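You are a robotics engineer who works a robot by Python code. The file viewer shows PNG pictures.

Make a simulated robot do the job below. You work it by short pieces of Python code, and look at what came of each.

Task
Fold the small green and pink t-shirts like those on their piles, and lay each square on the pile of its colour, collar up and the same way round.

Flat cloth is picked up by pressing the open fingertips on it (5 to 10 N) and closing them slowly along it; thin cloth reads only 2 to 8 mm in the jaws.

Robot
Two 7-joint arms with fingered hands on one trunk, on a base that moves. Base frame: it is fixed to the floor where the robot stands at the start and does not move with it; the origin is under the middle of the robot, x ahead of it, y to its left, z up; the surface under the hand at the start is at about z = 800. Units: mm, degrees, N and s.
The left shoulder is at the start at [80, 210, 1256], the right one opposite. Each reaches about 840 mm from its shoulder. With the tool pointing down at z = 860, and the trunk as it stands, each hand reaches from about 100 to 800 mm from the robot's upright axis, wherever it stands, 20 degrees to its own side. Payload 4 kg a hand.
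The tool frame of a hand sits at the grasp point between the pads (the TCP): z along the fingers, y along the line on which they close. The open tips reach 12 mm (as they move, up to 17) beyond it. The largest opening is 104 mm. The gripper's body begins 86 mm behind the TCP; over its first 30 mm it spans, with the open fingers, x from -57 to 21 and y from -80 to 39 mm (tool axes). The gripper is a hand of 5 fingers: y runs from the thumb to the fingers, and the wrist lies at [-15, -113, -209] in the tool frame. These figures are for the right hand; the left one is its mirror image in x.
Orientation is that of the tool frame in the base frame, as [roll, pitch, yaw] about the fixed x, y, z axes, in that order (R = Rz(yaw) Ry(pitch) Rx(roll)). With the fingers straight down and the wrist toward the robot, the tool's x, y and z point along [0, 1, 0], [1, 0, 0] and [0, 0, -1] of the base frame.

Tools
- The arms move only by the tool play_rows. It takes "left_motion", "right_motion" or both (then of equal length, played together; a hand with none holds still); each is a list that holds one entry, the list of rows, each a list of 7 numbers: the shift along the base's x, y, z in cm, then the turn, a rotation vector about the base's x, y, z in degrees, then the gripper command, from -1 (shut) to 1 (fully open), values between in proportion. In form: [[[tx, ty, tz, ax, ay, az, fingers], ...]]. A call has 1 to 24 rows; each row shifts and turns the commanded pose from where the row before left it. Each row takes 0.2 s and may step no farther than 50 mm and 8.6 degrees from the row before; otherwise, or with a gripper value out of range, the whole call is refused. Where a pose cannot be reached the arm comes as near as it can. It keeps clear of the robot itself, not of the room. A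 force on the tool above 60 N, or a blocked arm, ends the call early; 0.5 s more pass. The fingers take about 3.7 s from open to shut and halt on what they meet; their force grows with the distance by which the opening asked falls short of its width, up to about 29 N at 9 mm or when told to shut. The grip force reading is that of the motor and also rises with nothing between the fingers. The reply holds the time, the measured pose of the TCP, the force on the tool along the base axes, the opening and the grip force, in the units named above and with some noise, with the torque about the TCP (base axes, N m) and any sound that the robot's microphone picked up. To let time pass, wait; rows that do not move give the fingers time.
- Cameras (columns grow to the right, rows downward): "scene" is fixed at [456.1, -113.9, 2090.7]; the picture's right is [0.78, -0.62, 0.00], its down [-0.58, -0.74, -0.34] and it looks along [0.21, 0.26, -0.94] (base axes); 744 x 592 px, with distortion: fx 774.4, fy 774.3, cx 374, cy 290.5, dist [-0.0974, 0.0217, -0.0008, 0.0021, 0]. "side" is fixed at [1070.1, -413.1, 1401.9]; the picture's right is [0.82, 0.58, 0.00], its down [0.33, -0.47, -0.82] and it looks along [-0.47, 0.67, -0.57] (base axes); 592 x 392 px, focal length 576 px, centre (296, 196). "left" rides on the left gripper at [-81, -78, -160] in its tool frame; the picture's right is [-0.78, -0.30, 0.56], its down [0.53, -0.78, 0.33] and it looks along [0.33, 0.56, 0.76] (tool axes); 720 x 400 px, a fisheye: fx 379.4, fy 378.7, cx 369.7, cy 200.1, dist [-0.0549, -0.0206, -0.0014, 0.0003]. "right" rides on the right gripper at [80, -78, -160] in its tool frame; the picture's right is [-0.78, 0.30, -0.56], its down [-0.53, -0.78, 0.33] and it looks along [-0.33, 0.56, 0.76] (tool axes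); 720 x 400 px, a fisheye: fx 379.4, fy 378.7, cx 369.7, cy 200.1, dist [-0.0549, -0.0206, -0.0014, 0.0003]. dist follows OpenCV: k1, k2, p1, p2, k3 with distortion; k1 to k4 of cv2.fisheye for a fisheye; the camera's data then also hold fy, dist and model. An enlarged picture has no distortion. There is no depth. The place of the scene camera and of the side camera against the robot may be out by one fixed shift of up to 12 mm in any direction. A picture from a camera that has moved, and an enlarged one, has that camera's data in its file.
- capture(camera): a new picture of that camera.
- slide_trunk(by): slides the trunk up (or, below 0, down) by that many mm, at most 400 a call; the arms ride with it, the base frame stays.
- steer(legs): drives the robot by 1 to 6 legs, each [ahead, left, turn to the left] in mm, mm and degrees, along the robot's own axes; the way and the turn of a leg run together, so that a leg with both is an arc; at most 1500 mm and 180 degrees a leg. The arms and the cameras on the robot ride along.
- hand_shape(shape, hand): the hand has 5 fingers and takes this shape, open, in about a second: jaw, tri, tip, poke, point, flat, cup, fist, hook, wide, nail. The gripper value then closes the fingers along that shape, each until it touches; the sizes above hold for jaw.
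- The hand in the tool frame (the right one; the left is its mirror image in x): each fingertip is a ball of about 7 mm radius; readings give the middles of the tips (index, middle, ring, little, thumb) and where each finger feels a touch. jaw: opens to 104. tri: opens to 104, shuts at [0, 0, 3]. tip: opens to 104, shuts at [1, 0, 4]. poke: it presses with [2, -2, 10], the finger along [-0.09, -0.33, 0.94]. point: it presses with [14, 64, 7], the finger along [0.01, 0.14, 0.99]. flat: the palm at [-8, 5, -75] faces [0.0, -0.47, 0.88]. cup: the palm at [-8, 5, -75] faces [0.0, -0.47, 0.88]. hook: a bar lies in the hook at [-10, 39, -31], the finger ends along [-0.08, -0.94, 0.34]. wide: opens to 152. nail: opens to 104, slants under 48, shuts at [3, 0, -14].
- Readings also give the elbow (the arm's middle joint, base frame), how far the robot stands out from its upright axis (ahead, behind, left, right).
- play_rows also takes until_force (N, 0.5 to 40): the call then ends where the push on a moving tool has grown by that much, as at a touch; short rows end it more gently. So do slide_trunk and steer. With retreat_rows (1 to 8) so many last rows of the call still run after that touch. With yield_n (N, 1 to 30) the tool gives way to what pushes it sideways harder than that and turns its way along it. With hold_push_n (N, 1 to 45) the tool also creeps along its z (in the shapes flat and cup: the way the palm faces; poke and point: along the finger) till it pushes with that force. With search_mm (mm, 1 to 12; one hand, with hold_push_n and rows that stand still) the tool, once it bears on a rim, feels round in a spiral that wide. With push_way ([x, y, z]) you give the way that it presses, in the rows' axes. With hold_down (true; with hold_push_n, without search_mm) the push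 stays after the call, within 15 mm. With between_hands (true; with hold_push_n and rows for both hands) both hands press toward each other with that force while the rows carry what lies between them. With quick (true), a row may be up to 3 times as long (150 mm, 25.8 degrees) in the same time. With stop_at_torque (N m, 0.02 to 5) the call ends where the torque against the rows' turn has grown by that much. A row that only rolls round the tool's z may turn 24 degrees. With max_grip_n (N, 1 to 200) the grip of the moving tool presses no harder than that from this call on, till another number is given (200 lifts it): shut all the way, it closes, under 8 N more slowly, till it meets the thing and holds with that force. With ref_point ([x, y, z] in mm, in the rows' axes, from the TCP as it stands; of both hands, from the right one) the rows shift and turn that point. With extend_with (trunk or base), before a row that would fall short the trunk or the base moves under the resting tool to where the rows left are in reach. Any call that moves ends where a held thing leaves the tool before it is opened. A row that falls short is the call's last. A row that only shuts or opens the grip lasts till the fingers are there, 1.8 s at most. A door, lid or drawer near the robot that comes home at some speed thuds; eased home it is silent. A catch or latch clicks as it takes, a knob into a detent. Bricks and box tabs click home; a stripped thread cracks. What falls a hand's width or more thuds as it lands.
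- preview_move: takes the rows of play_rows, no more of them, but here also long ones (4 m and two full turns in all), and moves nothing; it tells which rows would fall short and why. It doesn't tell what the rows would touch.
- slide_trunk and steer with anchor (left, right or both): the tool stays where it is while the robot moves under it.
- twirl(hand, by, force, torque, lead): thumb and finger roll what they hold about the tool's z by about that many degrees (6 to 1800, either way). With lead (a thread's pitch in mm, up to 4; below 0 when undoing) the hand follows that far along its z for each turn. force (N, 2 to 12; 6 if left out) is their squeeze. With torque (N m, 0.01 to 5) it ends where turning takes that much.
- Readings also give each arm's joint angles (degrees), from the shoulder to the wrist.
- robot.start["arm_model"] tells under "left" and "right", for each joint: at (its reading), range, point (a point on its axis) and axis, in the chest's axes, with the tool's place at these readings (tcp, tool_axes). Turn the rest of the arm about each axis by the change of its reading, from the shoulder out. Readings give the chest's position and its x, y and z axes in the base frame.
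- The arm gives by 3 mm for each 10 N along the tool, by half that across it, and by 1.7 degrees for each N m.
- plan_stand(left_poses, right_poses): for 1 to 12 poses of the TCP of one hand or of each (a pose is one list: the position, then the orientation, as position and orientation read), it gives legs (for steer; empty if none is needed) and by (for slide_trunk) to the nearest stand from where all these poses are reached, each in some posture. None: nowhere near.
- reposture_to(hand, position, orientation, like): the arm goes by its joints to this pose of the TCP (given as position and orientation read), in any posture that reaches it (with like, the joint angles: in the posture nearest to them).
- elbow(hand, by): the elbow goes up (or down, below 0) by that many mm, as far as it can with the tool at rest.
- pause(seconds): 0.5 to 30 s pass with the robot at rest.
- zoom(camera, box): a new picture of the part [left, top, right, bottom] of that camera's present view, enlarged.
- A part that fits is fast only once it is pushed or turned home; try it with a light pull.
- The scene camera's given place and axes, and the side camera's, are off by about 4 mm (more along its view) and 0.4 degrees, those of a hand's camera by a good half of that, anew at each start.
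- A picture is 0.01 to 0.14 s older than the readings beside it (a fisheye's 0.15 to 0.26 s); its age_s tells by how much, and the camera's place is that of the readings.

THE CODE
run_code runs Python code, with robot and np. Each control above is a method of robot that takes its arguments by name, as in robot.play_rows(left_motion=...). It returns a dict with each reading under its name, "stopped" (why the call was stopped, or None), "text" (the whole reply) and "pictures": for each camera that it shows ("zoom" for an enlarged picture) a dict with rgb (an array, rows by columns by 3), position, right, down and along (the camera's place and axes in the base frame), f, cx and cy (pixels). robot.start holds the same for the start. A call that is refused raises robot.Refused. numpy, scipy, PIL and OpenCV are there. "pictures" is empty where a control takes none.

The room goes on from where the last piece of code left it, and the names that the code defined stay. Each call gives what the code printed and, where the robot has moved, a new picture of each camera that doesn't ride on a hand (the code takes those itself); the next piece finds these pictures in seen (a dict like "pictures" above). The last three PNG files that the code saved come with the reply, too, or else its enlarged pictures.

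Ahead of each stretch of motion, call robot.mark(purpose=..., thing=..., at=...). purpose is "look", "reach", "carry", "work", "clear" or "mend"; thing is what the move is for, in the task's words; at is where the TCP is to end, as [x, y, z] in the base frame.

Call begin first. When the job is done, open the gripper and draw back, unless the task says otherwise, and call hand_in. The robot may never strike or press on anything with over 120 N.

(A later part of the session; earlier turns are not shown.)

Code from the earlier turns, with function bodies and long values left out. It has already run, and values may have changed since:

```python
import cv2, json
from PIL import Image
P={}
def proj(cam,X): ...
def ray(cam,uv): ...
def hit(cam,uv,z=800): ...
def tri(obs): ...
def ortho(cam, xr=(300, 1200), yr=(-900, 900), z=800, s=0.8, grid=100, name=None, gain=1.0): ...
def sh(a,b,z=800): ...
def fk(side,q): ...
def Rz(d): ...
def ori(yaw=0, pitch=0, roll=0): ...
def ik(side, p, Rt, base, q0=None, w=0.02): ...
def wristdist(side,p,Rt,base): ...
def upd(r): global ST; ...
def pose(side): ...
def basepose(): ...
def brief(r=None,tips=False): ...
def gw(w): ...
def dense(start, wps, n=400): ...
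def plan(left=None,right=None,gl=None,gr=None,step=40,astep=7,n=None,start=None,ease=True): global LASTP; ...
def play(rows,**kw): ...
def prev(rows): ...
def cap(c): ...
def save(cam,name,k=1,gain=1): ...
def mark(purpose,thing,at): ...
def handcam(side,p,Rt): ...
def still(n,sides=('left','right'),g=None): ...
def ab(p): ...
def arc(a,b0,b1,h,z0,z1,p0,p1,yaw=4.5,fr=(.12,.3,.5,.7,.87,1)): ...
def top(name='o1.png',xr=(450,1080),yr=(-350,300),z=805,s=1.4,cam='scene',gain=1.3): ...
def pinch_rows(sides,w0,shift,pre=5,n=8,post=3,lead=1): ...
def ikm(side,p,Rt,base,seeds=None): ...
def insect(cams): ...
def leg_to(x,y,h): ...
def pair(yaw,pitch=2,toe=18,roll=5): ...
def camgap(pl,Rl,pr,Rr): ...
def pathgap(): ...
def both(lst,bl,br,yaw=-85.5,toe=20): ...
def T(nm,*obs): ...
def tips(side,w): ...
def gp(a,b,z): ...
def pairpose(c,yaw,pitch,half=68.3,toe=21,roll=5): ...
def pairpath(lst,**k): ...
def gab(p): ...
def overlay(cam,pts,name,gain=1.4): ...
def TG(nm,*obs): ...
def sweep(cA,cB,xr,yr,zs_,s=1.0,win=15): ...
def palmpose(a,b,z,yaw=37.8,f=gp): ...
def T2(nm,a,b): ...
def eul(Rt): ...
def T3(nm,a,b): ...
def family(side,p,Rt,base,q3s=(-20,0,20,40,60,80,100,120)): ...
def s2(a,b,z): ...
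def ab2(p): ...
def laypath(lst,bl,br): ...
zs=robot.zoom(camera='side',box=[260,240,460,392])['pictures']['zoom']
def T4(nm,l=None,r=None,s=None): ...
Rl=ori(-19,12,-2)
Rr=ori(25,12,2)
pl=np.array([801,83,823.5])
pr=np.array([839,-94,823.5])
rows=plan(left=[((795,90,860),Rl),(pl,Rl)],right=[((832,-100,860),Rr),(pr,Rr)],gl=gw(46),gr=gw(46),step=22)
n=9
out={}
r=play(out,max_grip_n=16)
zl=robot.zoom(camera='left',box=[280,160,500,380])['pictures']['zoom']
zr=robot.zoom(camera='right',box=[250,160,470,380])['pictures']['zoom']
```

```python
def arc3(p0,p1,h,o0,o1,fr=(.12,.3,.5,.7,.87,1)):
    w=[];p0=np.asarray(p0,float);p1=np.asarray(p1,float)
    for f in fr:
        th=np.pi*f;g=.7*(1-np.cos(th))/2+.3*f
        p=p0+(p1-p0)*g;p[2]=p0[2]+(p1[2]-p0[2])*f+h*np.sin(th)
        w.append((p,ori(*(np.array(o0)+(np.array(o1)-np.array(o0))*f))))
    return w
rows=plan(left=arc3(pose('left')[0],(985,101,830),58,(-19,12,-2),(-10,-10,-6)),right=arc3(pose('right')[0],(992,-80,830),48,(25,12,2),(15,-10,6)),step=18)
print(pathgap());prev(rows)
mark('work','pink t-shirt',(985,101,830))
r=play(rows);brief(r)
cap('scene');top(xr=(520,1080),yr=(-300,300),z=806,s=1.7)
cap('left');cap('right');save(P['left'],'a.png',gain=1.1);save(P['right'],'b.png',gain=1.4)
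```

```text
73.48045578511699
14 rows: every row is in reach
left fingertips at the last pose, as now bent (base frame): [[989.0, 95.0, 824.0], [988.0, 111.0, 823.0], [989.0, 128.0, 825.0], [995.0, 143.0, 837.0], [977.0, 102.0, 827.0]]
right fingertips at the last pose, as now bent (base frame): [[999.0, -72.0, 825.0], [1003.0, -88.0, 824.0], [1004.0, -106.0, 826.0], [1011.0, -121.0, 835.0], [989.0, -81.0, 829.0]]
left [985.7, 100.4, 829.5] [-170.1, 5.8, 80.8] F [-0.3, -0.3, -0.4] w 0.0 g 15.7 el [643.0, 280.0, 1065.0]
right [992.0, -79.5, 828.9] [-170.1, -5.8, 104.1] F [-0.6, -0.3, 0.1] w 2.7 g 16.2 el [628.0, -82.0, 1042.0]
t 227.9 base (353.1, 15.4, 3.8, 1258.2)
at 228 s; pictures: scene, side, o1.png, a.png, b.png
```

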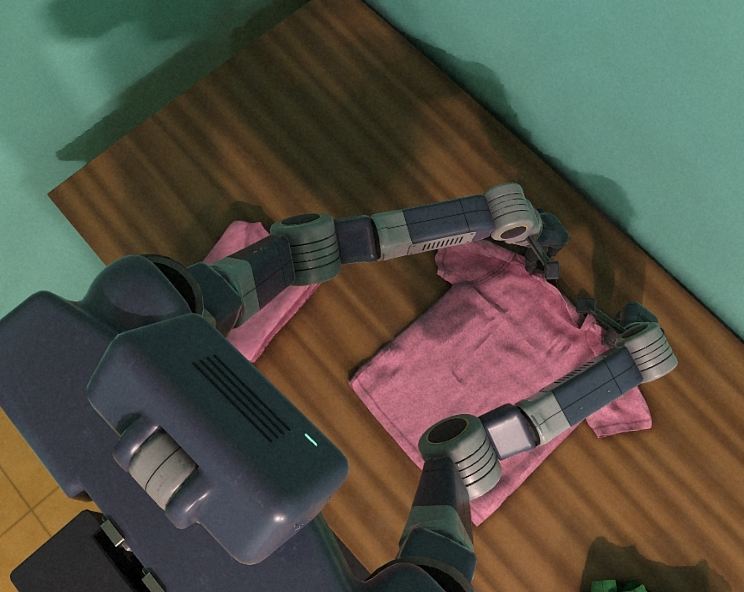

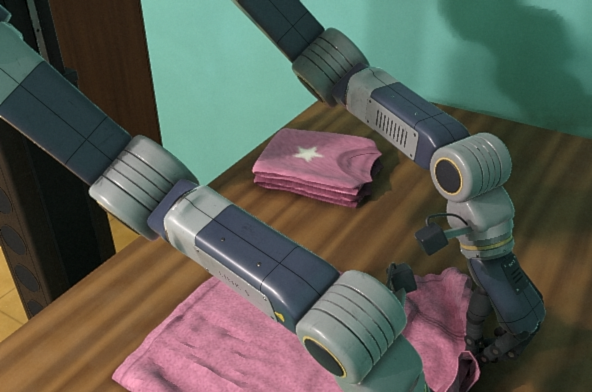

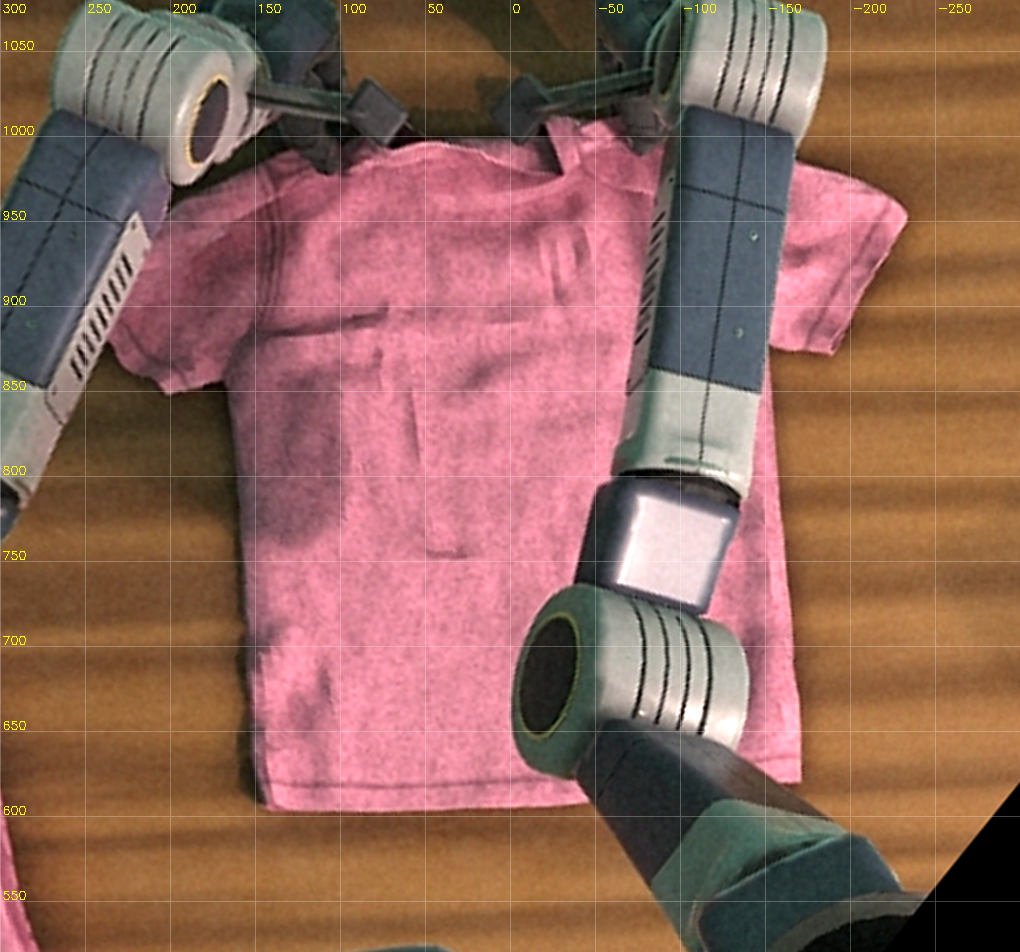

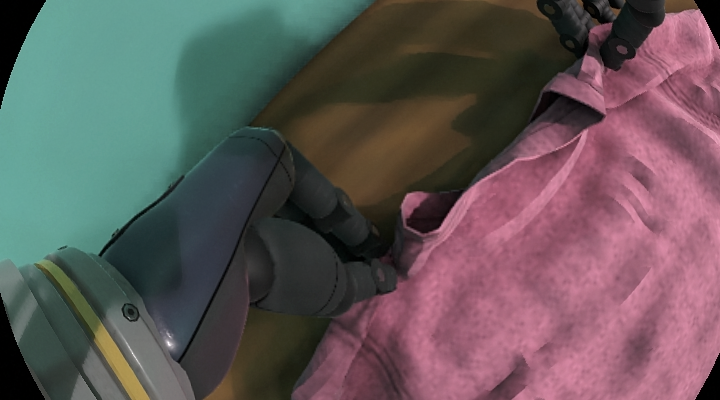

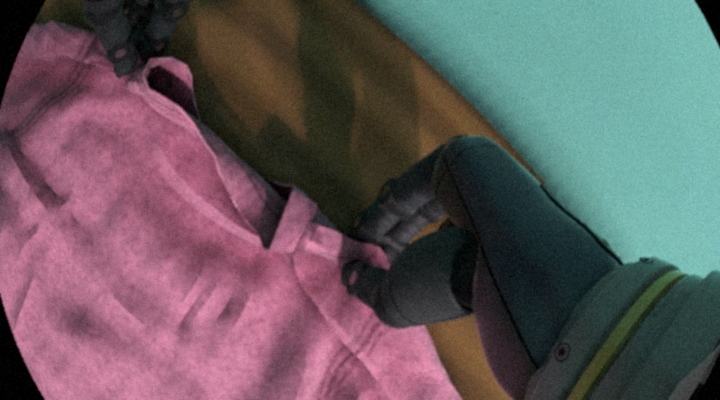

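```python
mark('clear','pink t-shirt',(945,85,865))
Rl=ori(-10,-10,-6);Rr=ori(15,-10,6)
rows=plan(left=[((999,98,828),Rl)],right=[((1006,-76,828),Rr)],gl=lambda f:gw(5+28*f),gr=lambda f:gw(6+27*f),n=6,ease=False)
r=play(rows)
A,B=pair(4,0,22,7)
rows=plan(left=[((1010,97,865),ori(-12,-6,-6)),((945,85,870),A)],right=[((1017,-73,865),ori(18,-6,6)),((955,-55,870),B)],gl=lambda f:gw(33 if f<.4 else 12),gr=lambda f:gw(33 if f<.4 else 12),step=18)
print(pathgap())
r=play(rows);brief(r)
cap('scene');top(xr=(520,1080),yr=(-300,300),z=806,s=1.7)
zl=robot.zoom(camera='left',box=[280,0,640,330])['pictures']['zoom'];zr=robot.zoom(camera='right',box=[110,0,460,330])['pictures']['zoom'];save(zl,'a.png',gain=1.3);save(zr,'b.png',gain=1.5)
```

```text
67.52801448667418
left [944.6, 85.0, 870.3] [-179.7, 7.3, 71.9] F [-2.0, 0.2, 0.3] w 13.4 g 0.1 el [594.0, 312.0, 1028.0]
right [954.8, -54.4, 870.6] [179.9, -6.9, 115.6] F [1.0, -0.8, -0.4] w 11.0 g 0.1 el [581.0, -73.0, 1013.0]
t 231.8 base (353.1, 15.4, 3.8, 1257.2)
at 232 s; pictures: scene, side, o1.png, a.png, b.png
```

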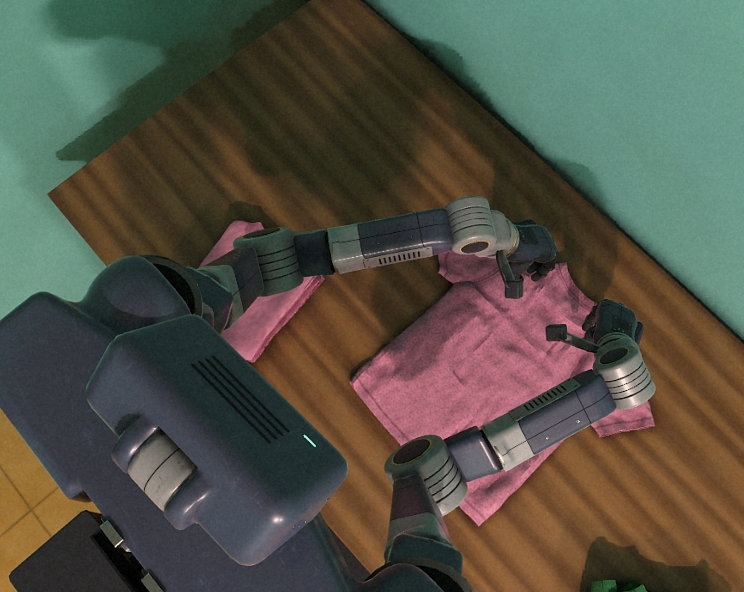

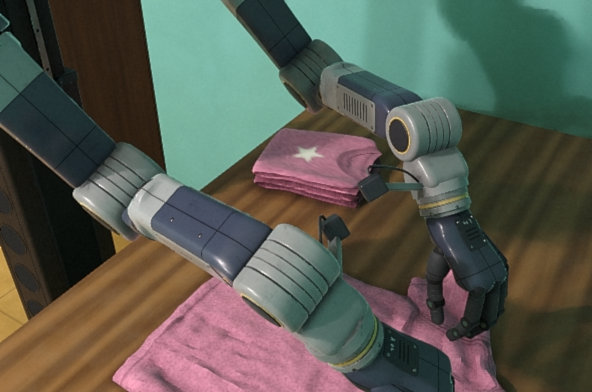

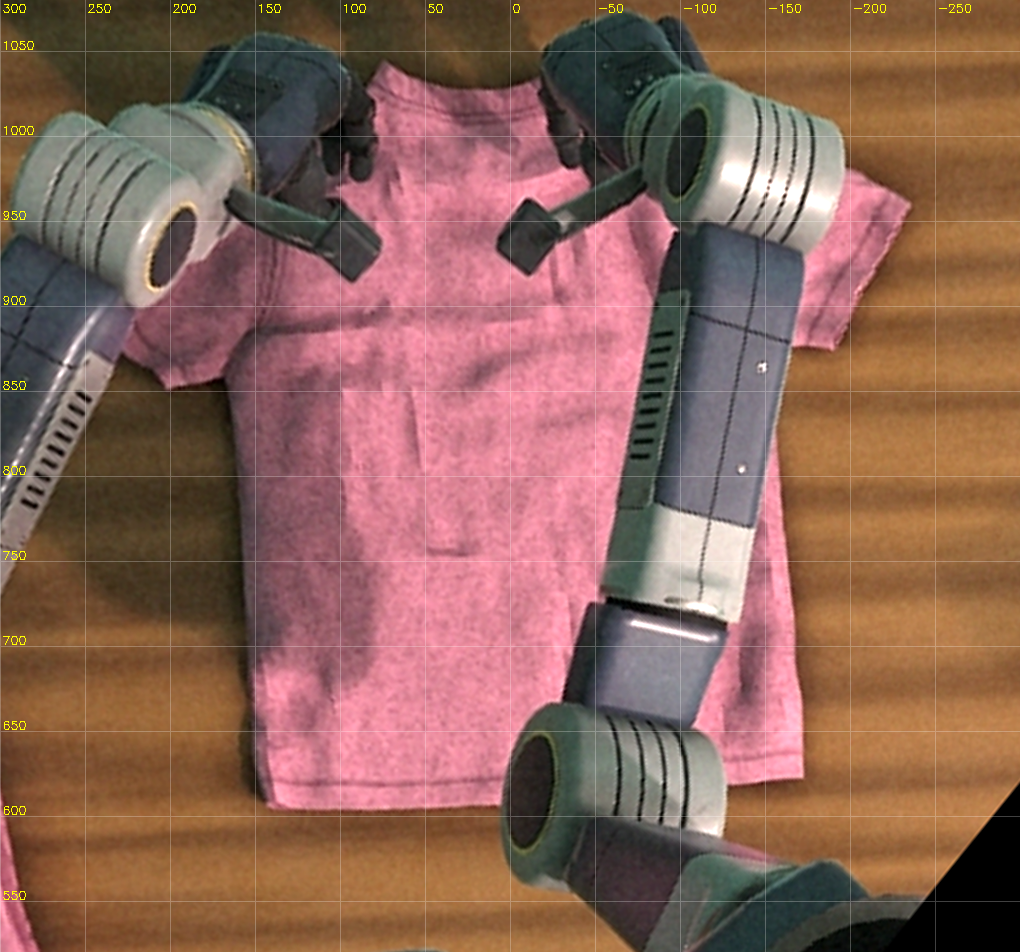

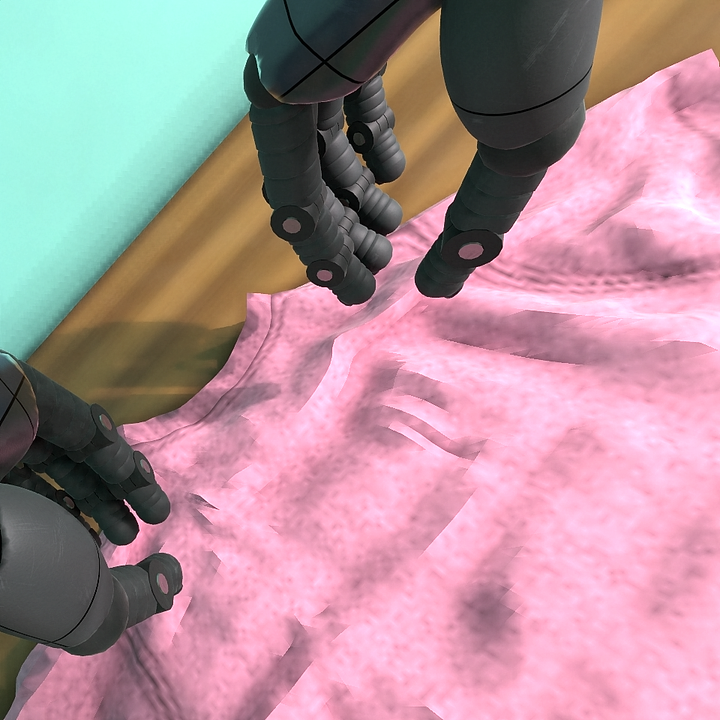

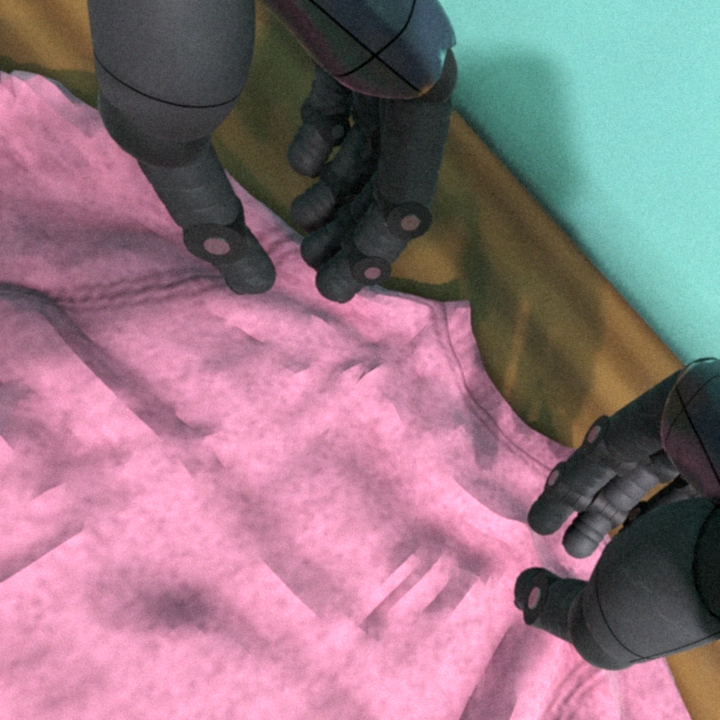

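```python
O2=np.array([613.,-18.]);hd=np.radians(4.8);U2=np.array([np.cos(hd),np.sin(hd)]);V2=np.array([-U2[1],U2[0]])
b=basepose()
for nm,s,pts in(('L cuff','left',[(s2(320,205,815),ori(-85)),(s2(320,0,835),ori(-85,-12))]),('R hem','right',[(s2(22,130,815),ori(95)),(s2(22,55,830),ori(95,20))]),
                ('R cuff','right',[(s2(320,-205,815),ori(95)),(s2(320,0,840),ori(95,-12))]),('L hem','left',[(s2(22,-130,815),ori(-85)),(s2(22,-55,830),ori(-85,20))])):
    for p,Rt in pts:
        q,e,el=ikm(s,p,Rt,b);print(nm,p.round(),round(e),q.round(),el.round())
rows=plan(left=[(s2(325,150,885),ori(-50)),(s2(320,203,865),ori(-85))],right=[(s2(180,0,890),ori(55)),(s2(22,128,865),ori(95))],gl=gw(44),gr=gw(37))
print(pathgap());prev(rows)
```

```text
L cuff [915. 213. 815.] 0 [ 19.  51. -39.  35.  67. -80. -93.] [ 621.  328. 1057.]
L cuff [932.   9. 835.] 0 [-11.  60. -42.  26.  60. -69. -67.] [ 674.  211. 1097.]
R hem [624. 113. 815.] 0 [-61.   1.  21.  98.  29. -76. -53.] [ 436. -200.  957.]
R hem [630.  39. 830.] 0 [-41. -13.  24. 102.  62. -77. -82.] [ 381. -245.  969.]
R cuff [ 949. -196.  815.] 0 [  10.   60.   40.   17.   -2.  -90. -118.] [ 699. -206. 1093.]
R cuff [932.   9. 840.] 0 [-22.  54.  34.  38.  -2. -87. -91.] [ 653.  -79. 1067.]
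L hem [ 646. -146.  815.] 0 [ -0.  32. -78.  84.  40. -55. -14.] [ 575.  259. 1001.]
L hem [640. -71. 830.] 0 [ 12.  -8. -40.  97.  48. -67. -72.] [364. 227. 962.]
86.5919041509859
12 rows: every row is in reach
left fingertips at the last pose, as now bent (base frame): [[910.0, 198.0, 862.0], [927.0, 199.0, 861.0], [944.0, 200.0, 865.0], [958.0, 199.0, 878.0], [914.0, 225.0, 862.0]]
right fingertips at the last pose, as now bent (base frame): [[617.0, 123.0, 861.0], [633.0, 125.0, 861.0], [650.0, 126.0, 865.0], [665.0, 130.0, 877.0], [625.0, 97.0, 862.0]]
at 232 s; pictures: scene, side
```

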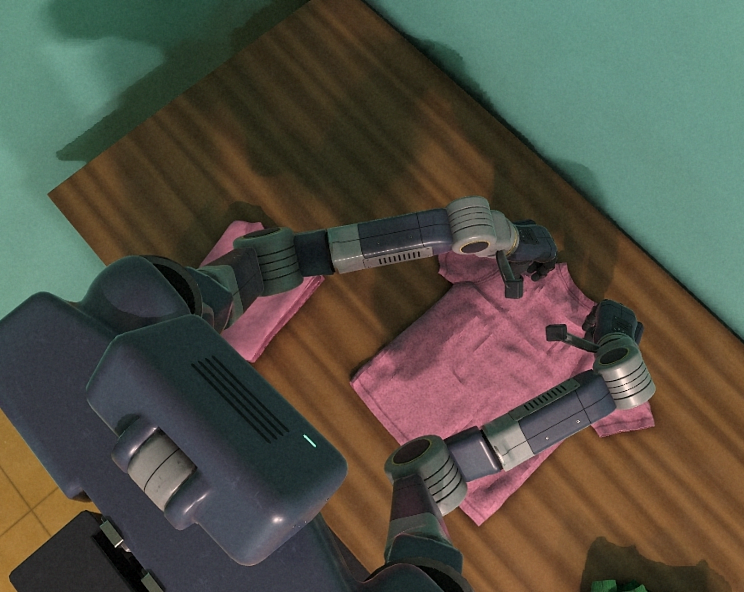

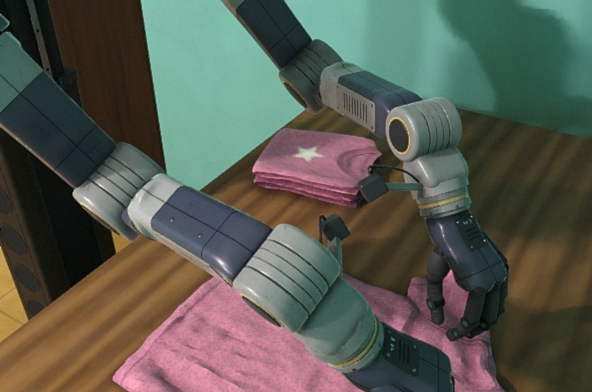

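```python
mark('reach','pink t-shirt',s2(320,203,815))
r=play(rows);brief(r,True)
cap('scene');top(xr=(520,1080),yr=(-300,300),z=806,s=1.7)
cap('left');cap('right')
a=ortho(P['left'],xr=(820,1020),yr=(110,310),z=806,s=3,grid=50,gain=1.3);b_=ortho(P['right'],xr=(560,760),yr=(20,220),z=805,s=3,grid=50,gain=1.5)
Image.fromarray(np.hstack([a,b_])).save('a.png')
zs=robot.zoom(camera='side',box=[380,240,520,350])['pictures']['zoom'];save(zs,'c.png',gain=1.2)
```

```text
left [915.1, 211.0, 865.6] [179.6, 0.0, 5.1] F [-2.5, -0.1, 0.5] w 42.9 g 0.0 el [619.0, 363.0, 1077.0]
    [[-5.9, 29.6, 4.4], [11.0, 28.6, 3.5], [27.9, 30.4, -0.9], [42.5, 31.9, -12.1], [0.6, -30.1, 2.7]] [25.1, 55.4, -52.7, 44.5, 78.1, -81.5, -84.3]
right [623.7, 111.9, 865.4] [-179.7, 0.1, -174.9] F [-0.3, -2.4, -0.4] w 35.4 g 0.1 el [440.0, -183.0, 957.0]
    [[6.2, 26.0, 4.2], [-10.8, 24.9, 4.1], [-27.4, 25.7, 1.2], [-43.7, 27.9, -11.3], [0.5, -26.1, 2.4]] [-67.5, 3.6, 29.4, 106.4, 26.7, -85.9, -49.3]
t 234.6 base (353.1, 15.4, 3.8, 1257.4)
at 235 s; pictures: scene, side, o1.png, a.png, c.png
```

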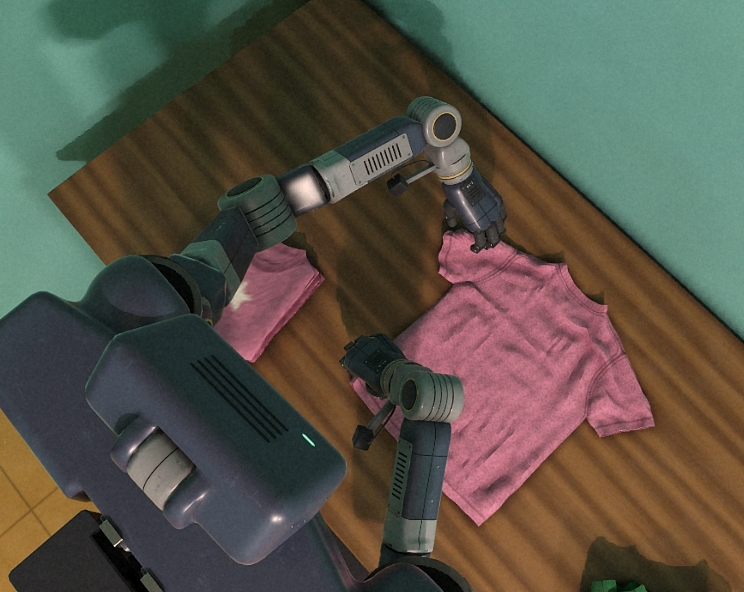

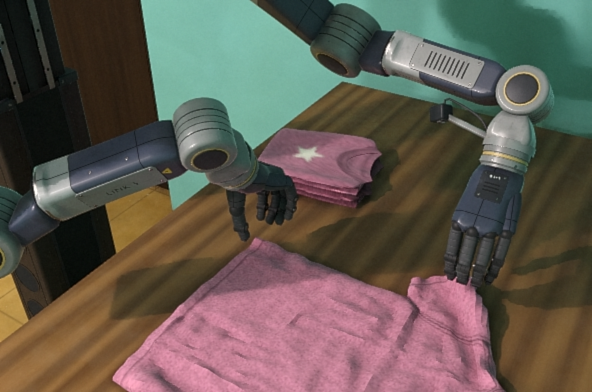

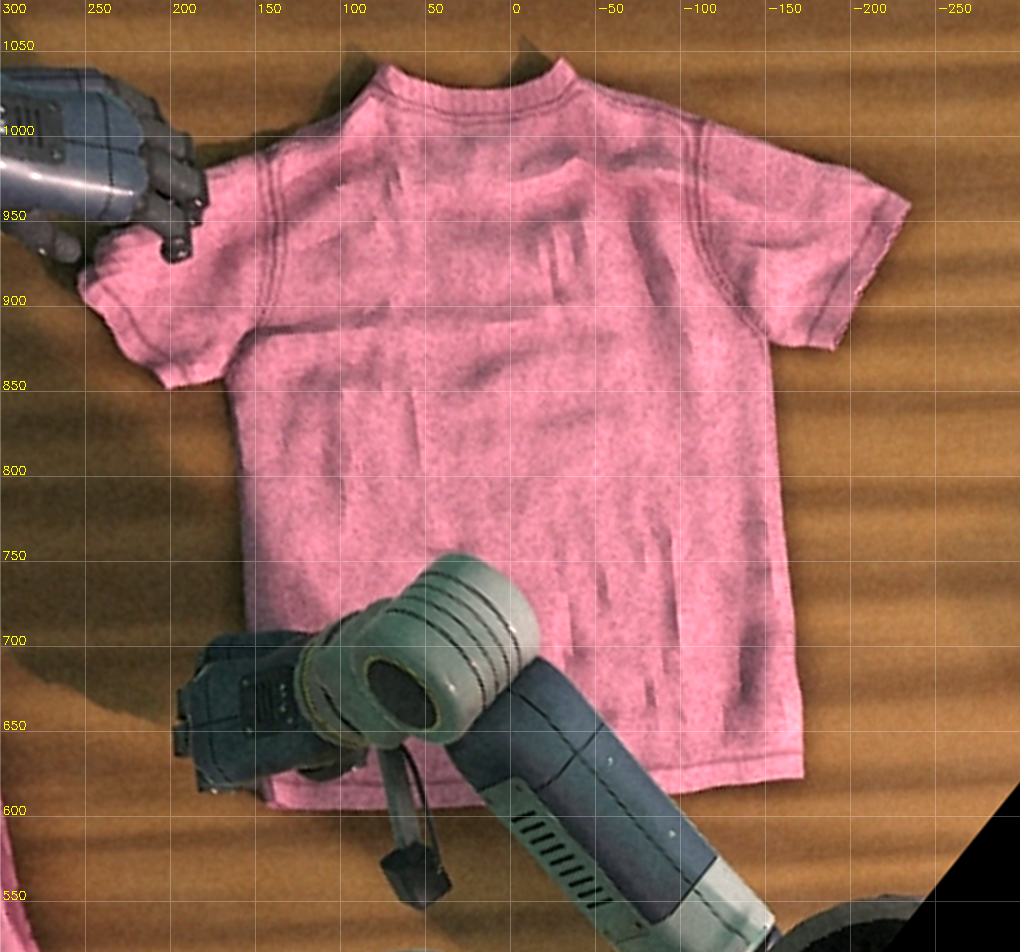

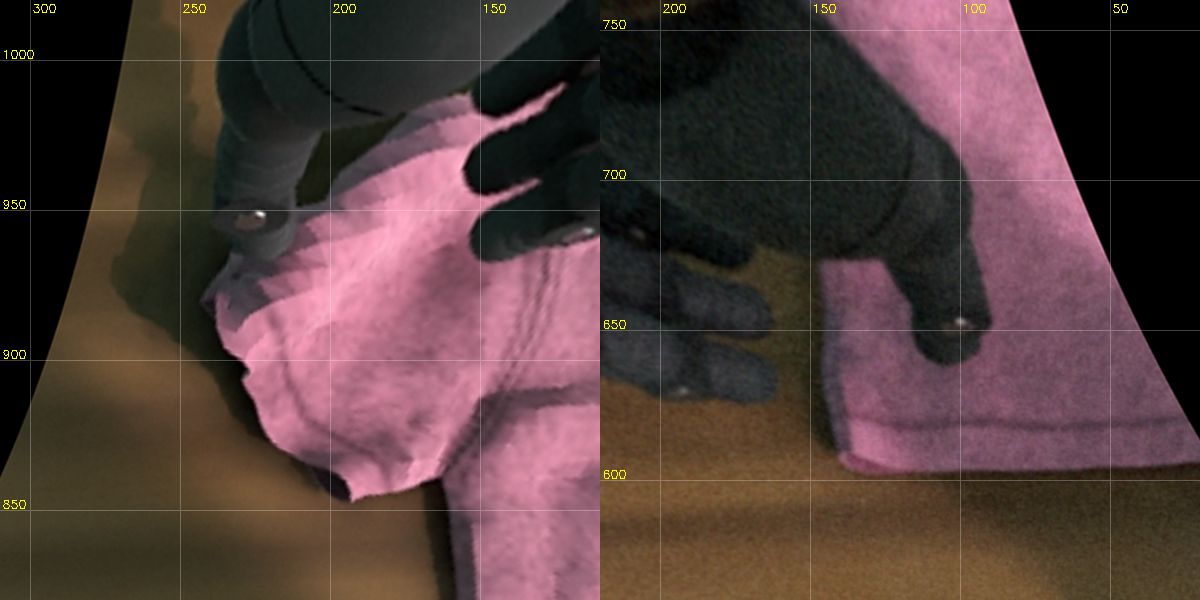

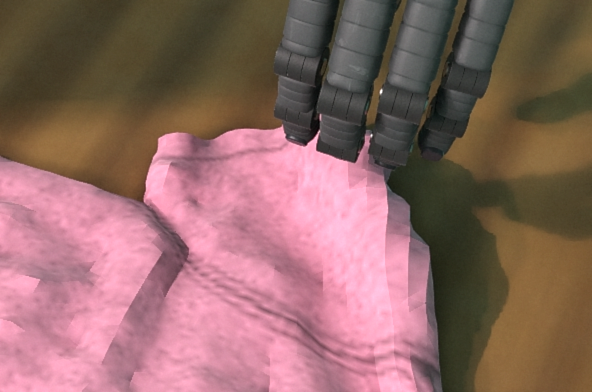

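```python
import inspect, time
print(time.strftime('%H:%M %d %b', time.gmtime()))
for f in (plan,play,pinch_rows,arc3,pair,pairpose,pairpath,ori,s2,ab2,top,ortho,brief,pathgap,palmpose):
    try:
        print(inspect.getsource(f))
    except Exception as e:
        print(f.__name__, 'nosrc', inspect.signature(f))
for c in ('scene','side','left','right'): cap(c)
top('t.png',(400,1150),(-350,600),800,1.2)
save('left','l.png',1.5,1.0); save('right','r.png',1.5,1.0)
print(pose('left'),pose('right'))
```

```text
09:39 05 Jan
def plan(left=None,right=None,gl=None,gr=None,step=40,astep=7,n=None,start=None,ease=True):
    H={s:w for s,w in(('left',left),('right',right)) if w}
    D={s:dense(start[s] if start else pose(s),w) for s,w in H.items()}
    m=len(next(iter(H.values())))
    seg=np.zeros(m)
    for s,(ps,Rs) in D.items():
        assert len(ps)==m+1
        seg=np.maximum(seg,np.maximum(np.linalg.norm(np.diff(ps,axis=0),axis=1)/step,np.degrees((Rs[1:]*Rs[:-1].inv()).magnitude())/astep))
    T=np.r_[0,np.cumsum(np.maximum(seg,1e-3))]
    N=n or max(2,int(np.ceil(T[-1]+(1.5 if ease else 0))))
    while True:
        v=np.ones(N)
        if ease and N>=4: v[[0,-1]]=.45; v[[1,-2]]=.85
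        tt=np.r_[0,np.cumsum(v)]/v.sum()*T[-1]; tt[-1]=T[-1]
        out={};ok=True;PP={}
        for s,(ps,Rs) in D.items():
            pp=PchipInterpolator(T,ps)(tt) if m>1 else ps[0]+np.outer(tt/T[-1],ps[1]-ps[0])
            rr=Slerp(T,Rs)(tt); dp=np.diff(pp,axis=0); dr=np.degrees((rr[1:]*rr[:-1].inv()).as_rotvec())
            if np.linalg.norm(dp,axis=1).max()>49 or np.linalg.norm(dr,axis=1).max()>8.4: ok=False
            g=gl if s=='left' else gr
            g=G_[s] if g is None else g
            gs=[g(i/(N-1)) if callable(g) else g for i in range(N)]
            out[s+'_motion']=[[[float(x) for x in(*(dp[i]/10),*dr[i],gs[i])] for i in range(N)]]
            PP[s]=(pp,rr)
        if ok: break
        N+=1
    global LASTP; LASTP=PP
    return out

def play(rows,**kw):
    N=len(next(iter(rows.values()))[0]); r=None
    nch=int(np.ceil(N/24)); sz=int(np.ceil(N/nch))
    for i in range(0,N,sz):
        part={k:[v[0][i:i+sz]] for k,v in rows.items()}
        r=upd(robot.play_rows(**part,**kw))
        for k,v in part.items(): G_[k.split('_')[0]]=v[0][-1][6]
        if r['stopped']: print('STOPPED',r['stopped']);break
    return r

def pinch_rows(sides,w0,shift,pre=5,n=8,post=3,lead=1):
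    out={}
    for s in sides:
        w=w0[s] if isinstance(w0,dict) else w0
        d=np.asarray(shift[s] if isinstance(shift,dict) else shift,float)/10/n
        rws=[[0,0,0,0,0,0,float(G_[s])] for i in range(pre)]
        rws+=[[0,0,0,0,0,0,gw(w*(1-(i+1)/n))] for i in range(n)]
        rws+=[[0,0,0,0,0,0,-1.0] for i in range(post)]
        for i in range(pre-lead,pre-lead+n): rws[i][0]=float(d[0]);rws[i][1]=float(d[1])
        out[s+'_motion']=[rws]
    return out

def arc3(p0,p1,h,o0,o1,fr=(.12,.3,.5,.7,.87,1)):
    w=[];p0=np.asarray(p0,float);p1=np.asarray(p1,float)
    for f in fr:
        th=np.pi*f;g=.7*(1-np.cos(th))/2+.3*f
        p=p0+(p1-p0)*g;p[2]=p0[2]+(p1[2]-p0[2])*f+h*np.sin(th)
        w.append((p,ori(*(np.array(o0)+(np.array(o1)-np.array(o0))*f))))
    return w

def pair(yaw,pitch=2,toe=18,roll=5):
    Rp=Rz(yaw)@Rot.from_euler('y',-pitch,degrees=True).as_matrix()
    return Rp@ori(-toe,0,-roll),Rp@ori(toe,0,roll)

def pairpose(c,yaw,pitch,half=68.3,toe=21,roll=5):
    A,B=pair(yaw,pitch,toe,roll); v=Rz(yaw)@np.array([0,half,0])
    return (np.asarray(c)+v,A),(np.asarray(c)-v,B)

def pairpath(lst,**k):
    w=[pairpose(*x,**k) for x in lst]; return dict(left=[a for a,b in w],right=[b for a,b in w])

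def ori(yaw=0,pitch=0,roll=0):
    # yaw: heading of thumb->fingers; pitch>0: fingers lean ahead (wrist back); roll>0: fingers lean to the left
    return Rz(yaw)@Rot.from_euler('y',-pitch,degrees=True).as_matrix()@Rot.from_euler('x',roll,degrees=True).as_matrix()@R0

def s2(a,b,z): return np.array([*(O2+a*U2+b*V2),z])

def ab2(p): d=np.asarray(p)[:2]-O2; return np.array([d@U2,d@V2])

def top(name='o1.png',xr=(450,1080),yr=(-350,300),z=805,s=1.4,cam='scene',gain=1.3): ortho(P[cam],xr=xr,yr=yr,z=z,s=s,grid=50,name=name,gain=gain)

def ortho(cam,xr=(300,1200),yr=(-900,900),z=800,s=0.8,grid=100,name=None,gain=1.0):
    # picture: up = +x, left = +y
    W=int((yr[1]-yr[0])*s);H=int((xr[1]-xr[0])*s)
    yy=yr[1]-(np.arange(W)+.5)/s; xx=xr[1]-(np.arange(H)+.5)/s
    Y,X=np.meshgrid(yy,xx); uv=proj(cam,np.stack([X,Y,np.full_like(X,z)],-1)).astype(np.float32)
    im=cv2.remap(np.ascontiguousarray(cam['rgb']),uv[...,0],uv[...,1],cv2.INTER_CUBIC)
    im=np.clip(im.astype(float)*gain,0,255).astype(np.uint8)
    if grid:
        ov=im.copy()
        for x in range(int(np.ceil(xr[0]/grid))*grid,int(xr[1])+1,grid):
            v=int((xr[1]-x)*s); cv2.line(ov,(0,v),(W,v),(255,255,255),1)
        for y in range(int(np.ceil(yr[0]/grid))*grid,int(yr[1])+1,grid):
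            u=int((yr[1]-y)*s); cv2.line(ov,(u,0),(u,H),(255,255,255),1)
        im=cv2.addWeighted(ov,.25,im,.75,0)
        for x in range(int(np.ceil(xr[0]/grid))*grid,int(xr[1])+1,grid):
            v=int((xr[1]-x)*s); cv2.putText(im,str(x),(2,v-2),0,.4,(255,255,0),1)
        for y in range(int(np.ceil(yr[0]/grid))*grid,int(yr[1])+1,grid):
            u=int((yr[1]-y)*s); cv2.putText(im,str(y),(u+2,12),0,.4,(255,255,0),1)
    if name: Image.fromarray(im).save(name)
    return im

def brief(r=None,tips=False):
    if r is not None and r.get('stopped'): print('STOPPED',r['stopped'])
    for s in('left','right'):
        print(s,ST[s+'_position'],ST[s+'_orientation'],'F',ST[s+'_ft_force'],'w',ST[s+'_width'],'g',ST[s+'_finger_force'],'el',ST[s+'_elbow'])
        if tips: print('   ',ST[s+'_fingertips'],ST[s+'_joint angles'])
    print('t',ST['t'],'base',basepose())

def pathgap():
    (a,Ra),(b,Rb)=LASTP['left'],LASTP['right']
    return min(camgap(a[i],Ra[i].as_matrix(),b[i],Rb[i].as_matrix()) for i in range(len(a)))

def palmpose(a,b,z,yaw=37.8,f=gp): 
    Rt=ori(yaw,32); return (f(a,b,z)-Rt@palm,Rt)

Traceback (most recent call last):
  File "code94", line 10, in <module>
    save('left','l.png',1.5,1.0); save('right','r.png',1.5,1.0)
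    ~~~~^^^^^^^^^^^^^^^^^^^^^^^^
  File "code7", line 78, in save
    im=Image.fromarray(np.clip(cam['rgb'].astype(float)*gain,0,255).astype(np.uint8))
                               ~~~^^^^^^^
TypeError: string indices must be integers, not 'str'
at 235 s; pictures: t.png
```

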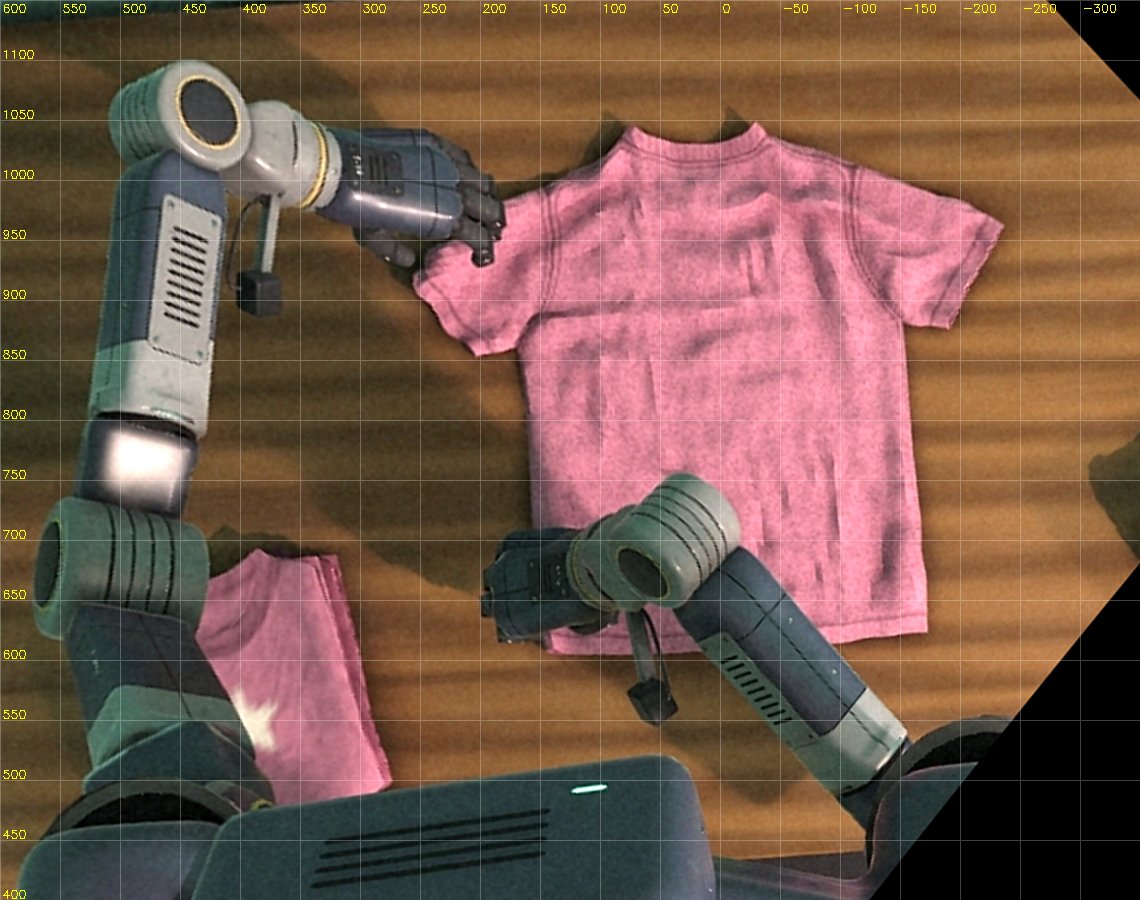

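```python
save(P['left'],'l.png',1.5,1.2); save(P['right'],'r.png',1.5,1.2)
save(P['side'],'s.png',2,1.2)
print(pose('left'),pose('right'))
print(tips('left',44)); print(tips('right',37))
brief(tips=True)
```

```text
(array([915.1, 211. , 865.6]), array([[ 1. ,  0.1,  0. ],
       [ 0.1, -1. , -0. ],
       [-0. ,  0. , -1. ]])) (array([623.7, 111.9, 865.4]), array([[-1. , -0.1,  0. ],
       [-0.1,  1. , -0. ],
       [-0. , -0. , -1. ]]))
[[ -6.   29.3   4. ]
 [ 11.   29.3   4. ]
 [ 27.   30.3   0. ]
 [ 43.   32.3 -12. ]
 [  0.  -29.8   3.2]]
[[  6.   25.8   4. ]
 [-11.   25.8   4. ]
 [-27.   26.8   0. ]
 [-43.   28.8 -12. ]
 [  0.  -26.3   3.2]]
left [915.1, 211.0, 865.6] [179.6, 0.0, 5.1] F [-2.5, -0.1, 0.5] w 42.9 g 0.0 el [619.0, 363.0, 1077.0]
    [[-5.9, 29.6, 4.4], [11.0, 28.6, 3.5], [27.9, 30.4, -0.9], [42.5, 31.9, -12.1], [0.6, -30.1, 2.7]] [25.1, 55.4, -52.7, 44.5, 78.1, -81.5, -84.3]
right [623.7, 111.9, 865.4] [-179.7, 0.1, -174.9] F [-0.3, -2.4, -0.4] w 35.4 g 0.1 el [440.0, -183.0, 957.0]
    [[6.2, 26.0, 4.2], [-10.8, 24.9, 4.1], [-27.4, 25.7, 1.2], [-43.7, 27.9, -11.3], [0.5, -26.1, 2.4]] [-67.5, 3.6, 29.4, 106.4, 26.7, -85.9, -49.3]
t 234.6 base (353.1, 15.4, 3.8, 1257.4)
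at 235 s; pictures: l.png, r.png, s.png
```

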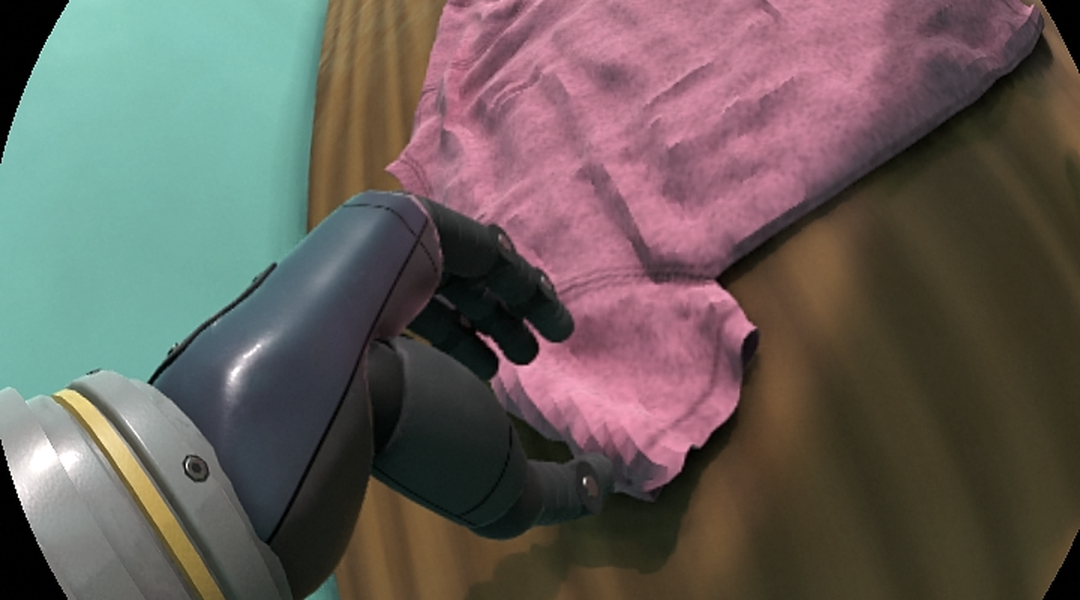

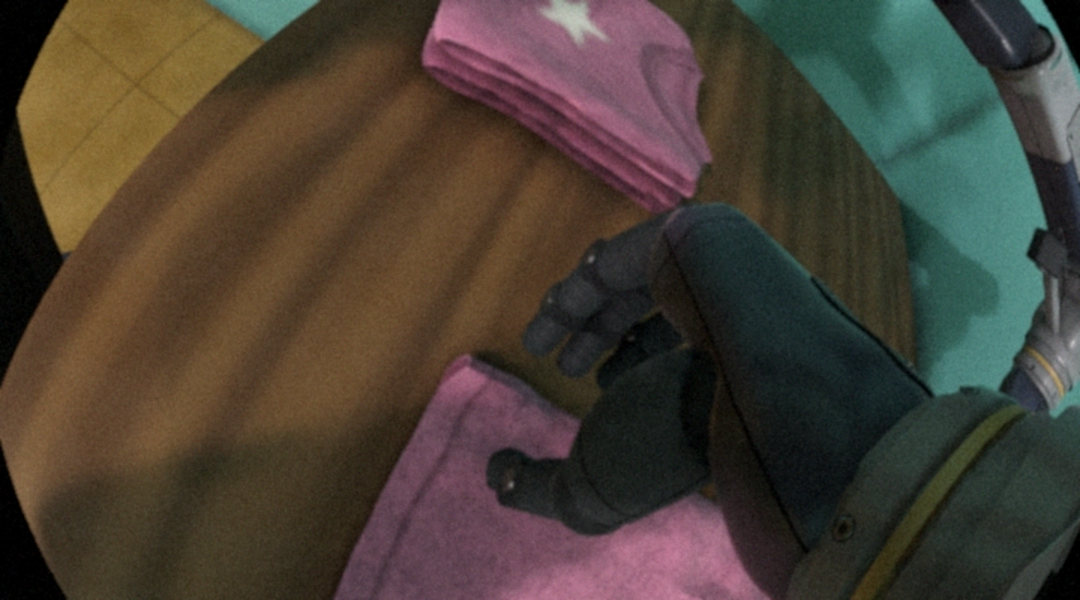

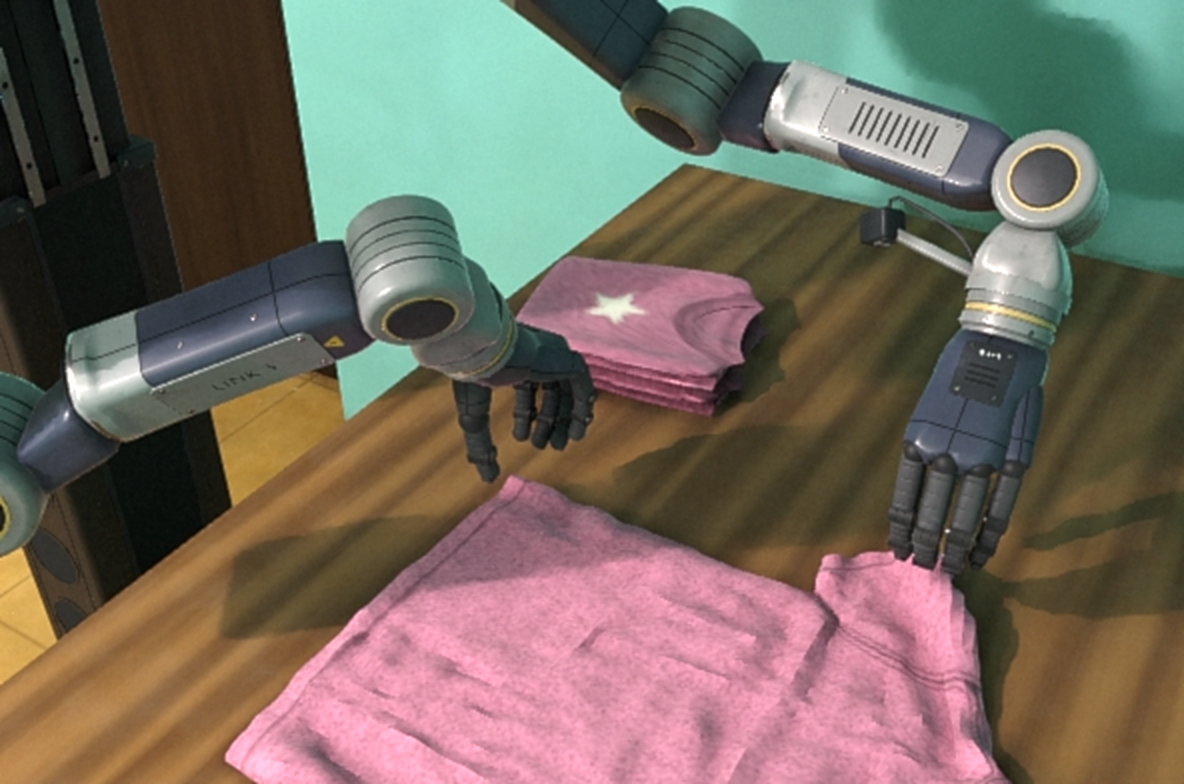

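```python
def marktips(im,xr,yr,s,side,p,R,w,col=(0,255,0)):
    T=p+tips(side,w)@R.T
    for t in T:
        cv2.circle(im,(int((yr[1]-t[1])*s),int((xr[1]-t[0])*s)),int(7*s),col,1)
    return im
xr,yr=(800,1080),(50,330)
im=ortho(P['left'],xr,yr,806,3,50,None,1.3)
marktips(im,xr,yr,3,'left',np.array([915,211,820.]),ori(-85),44); Image.fromarray(im).save('l.png')
xr,yr=(550,780),(0,230)
im=ortho(P['right'],xr,yr,804,3,50,None,1.9)
marktips(im,xr,yr,3,'right',s2(19,130,820),ori(95),42); Image.fromarray(im).save('r.png')
print(s2(19,130,820), ab2([603,140]), ab2([640,144]), ab2([915,211]))
```

```text
[621.1 113.1 820. ] [  3.3 158.3] [ 40.5 159.2] [320.1 202.9]
at 235 s; pictures: l.png, r.png
```

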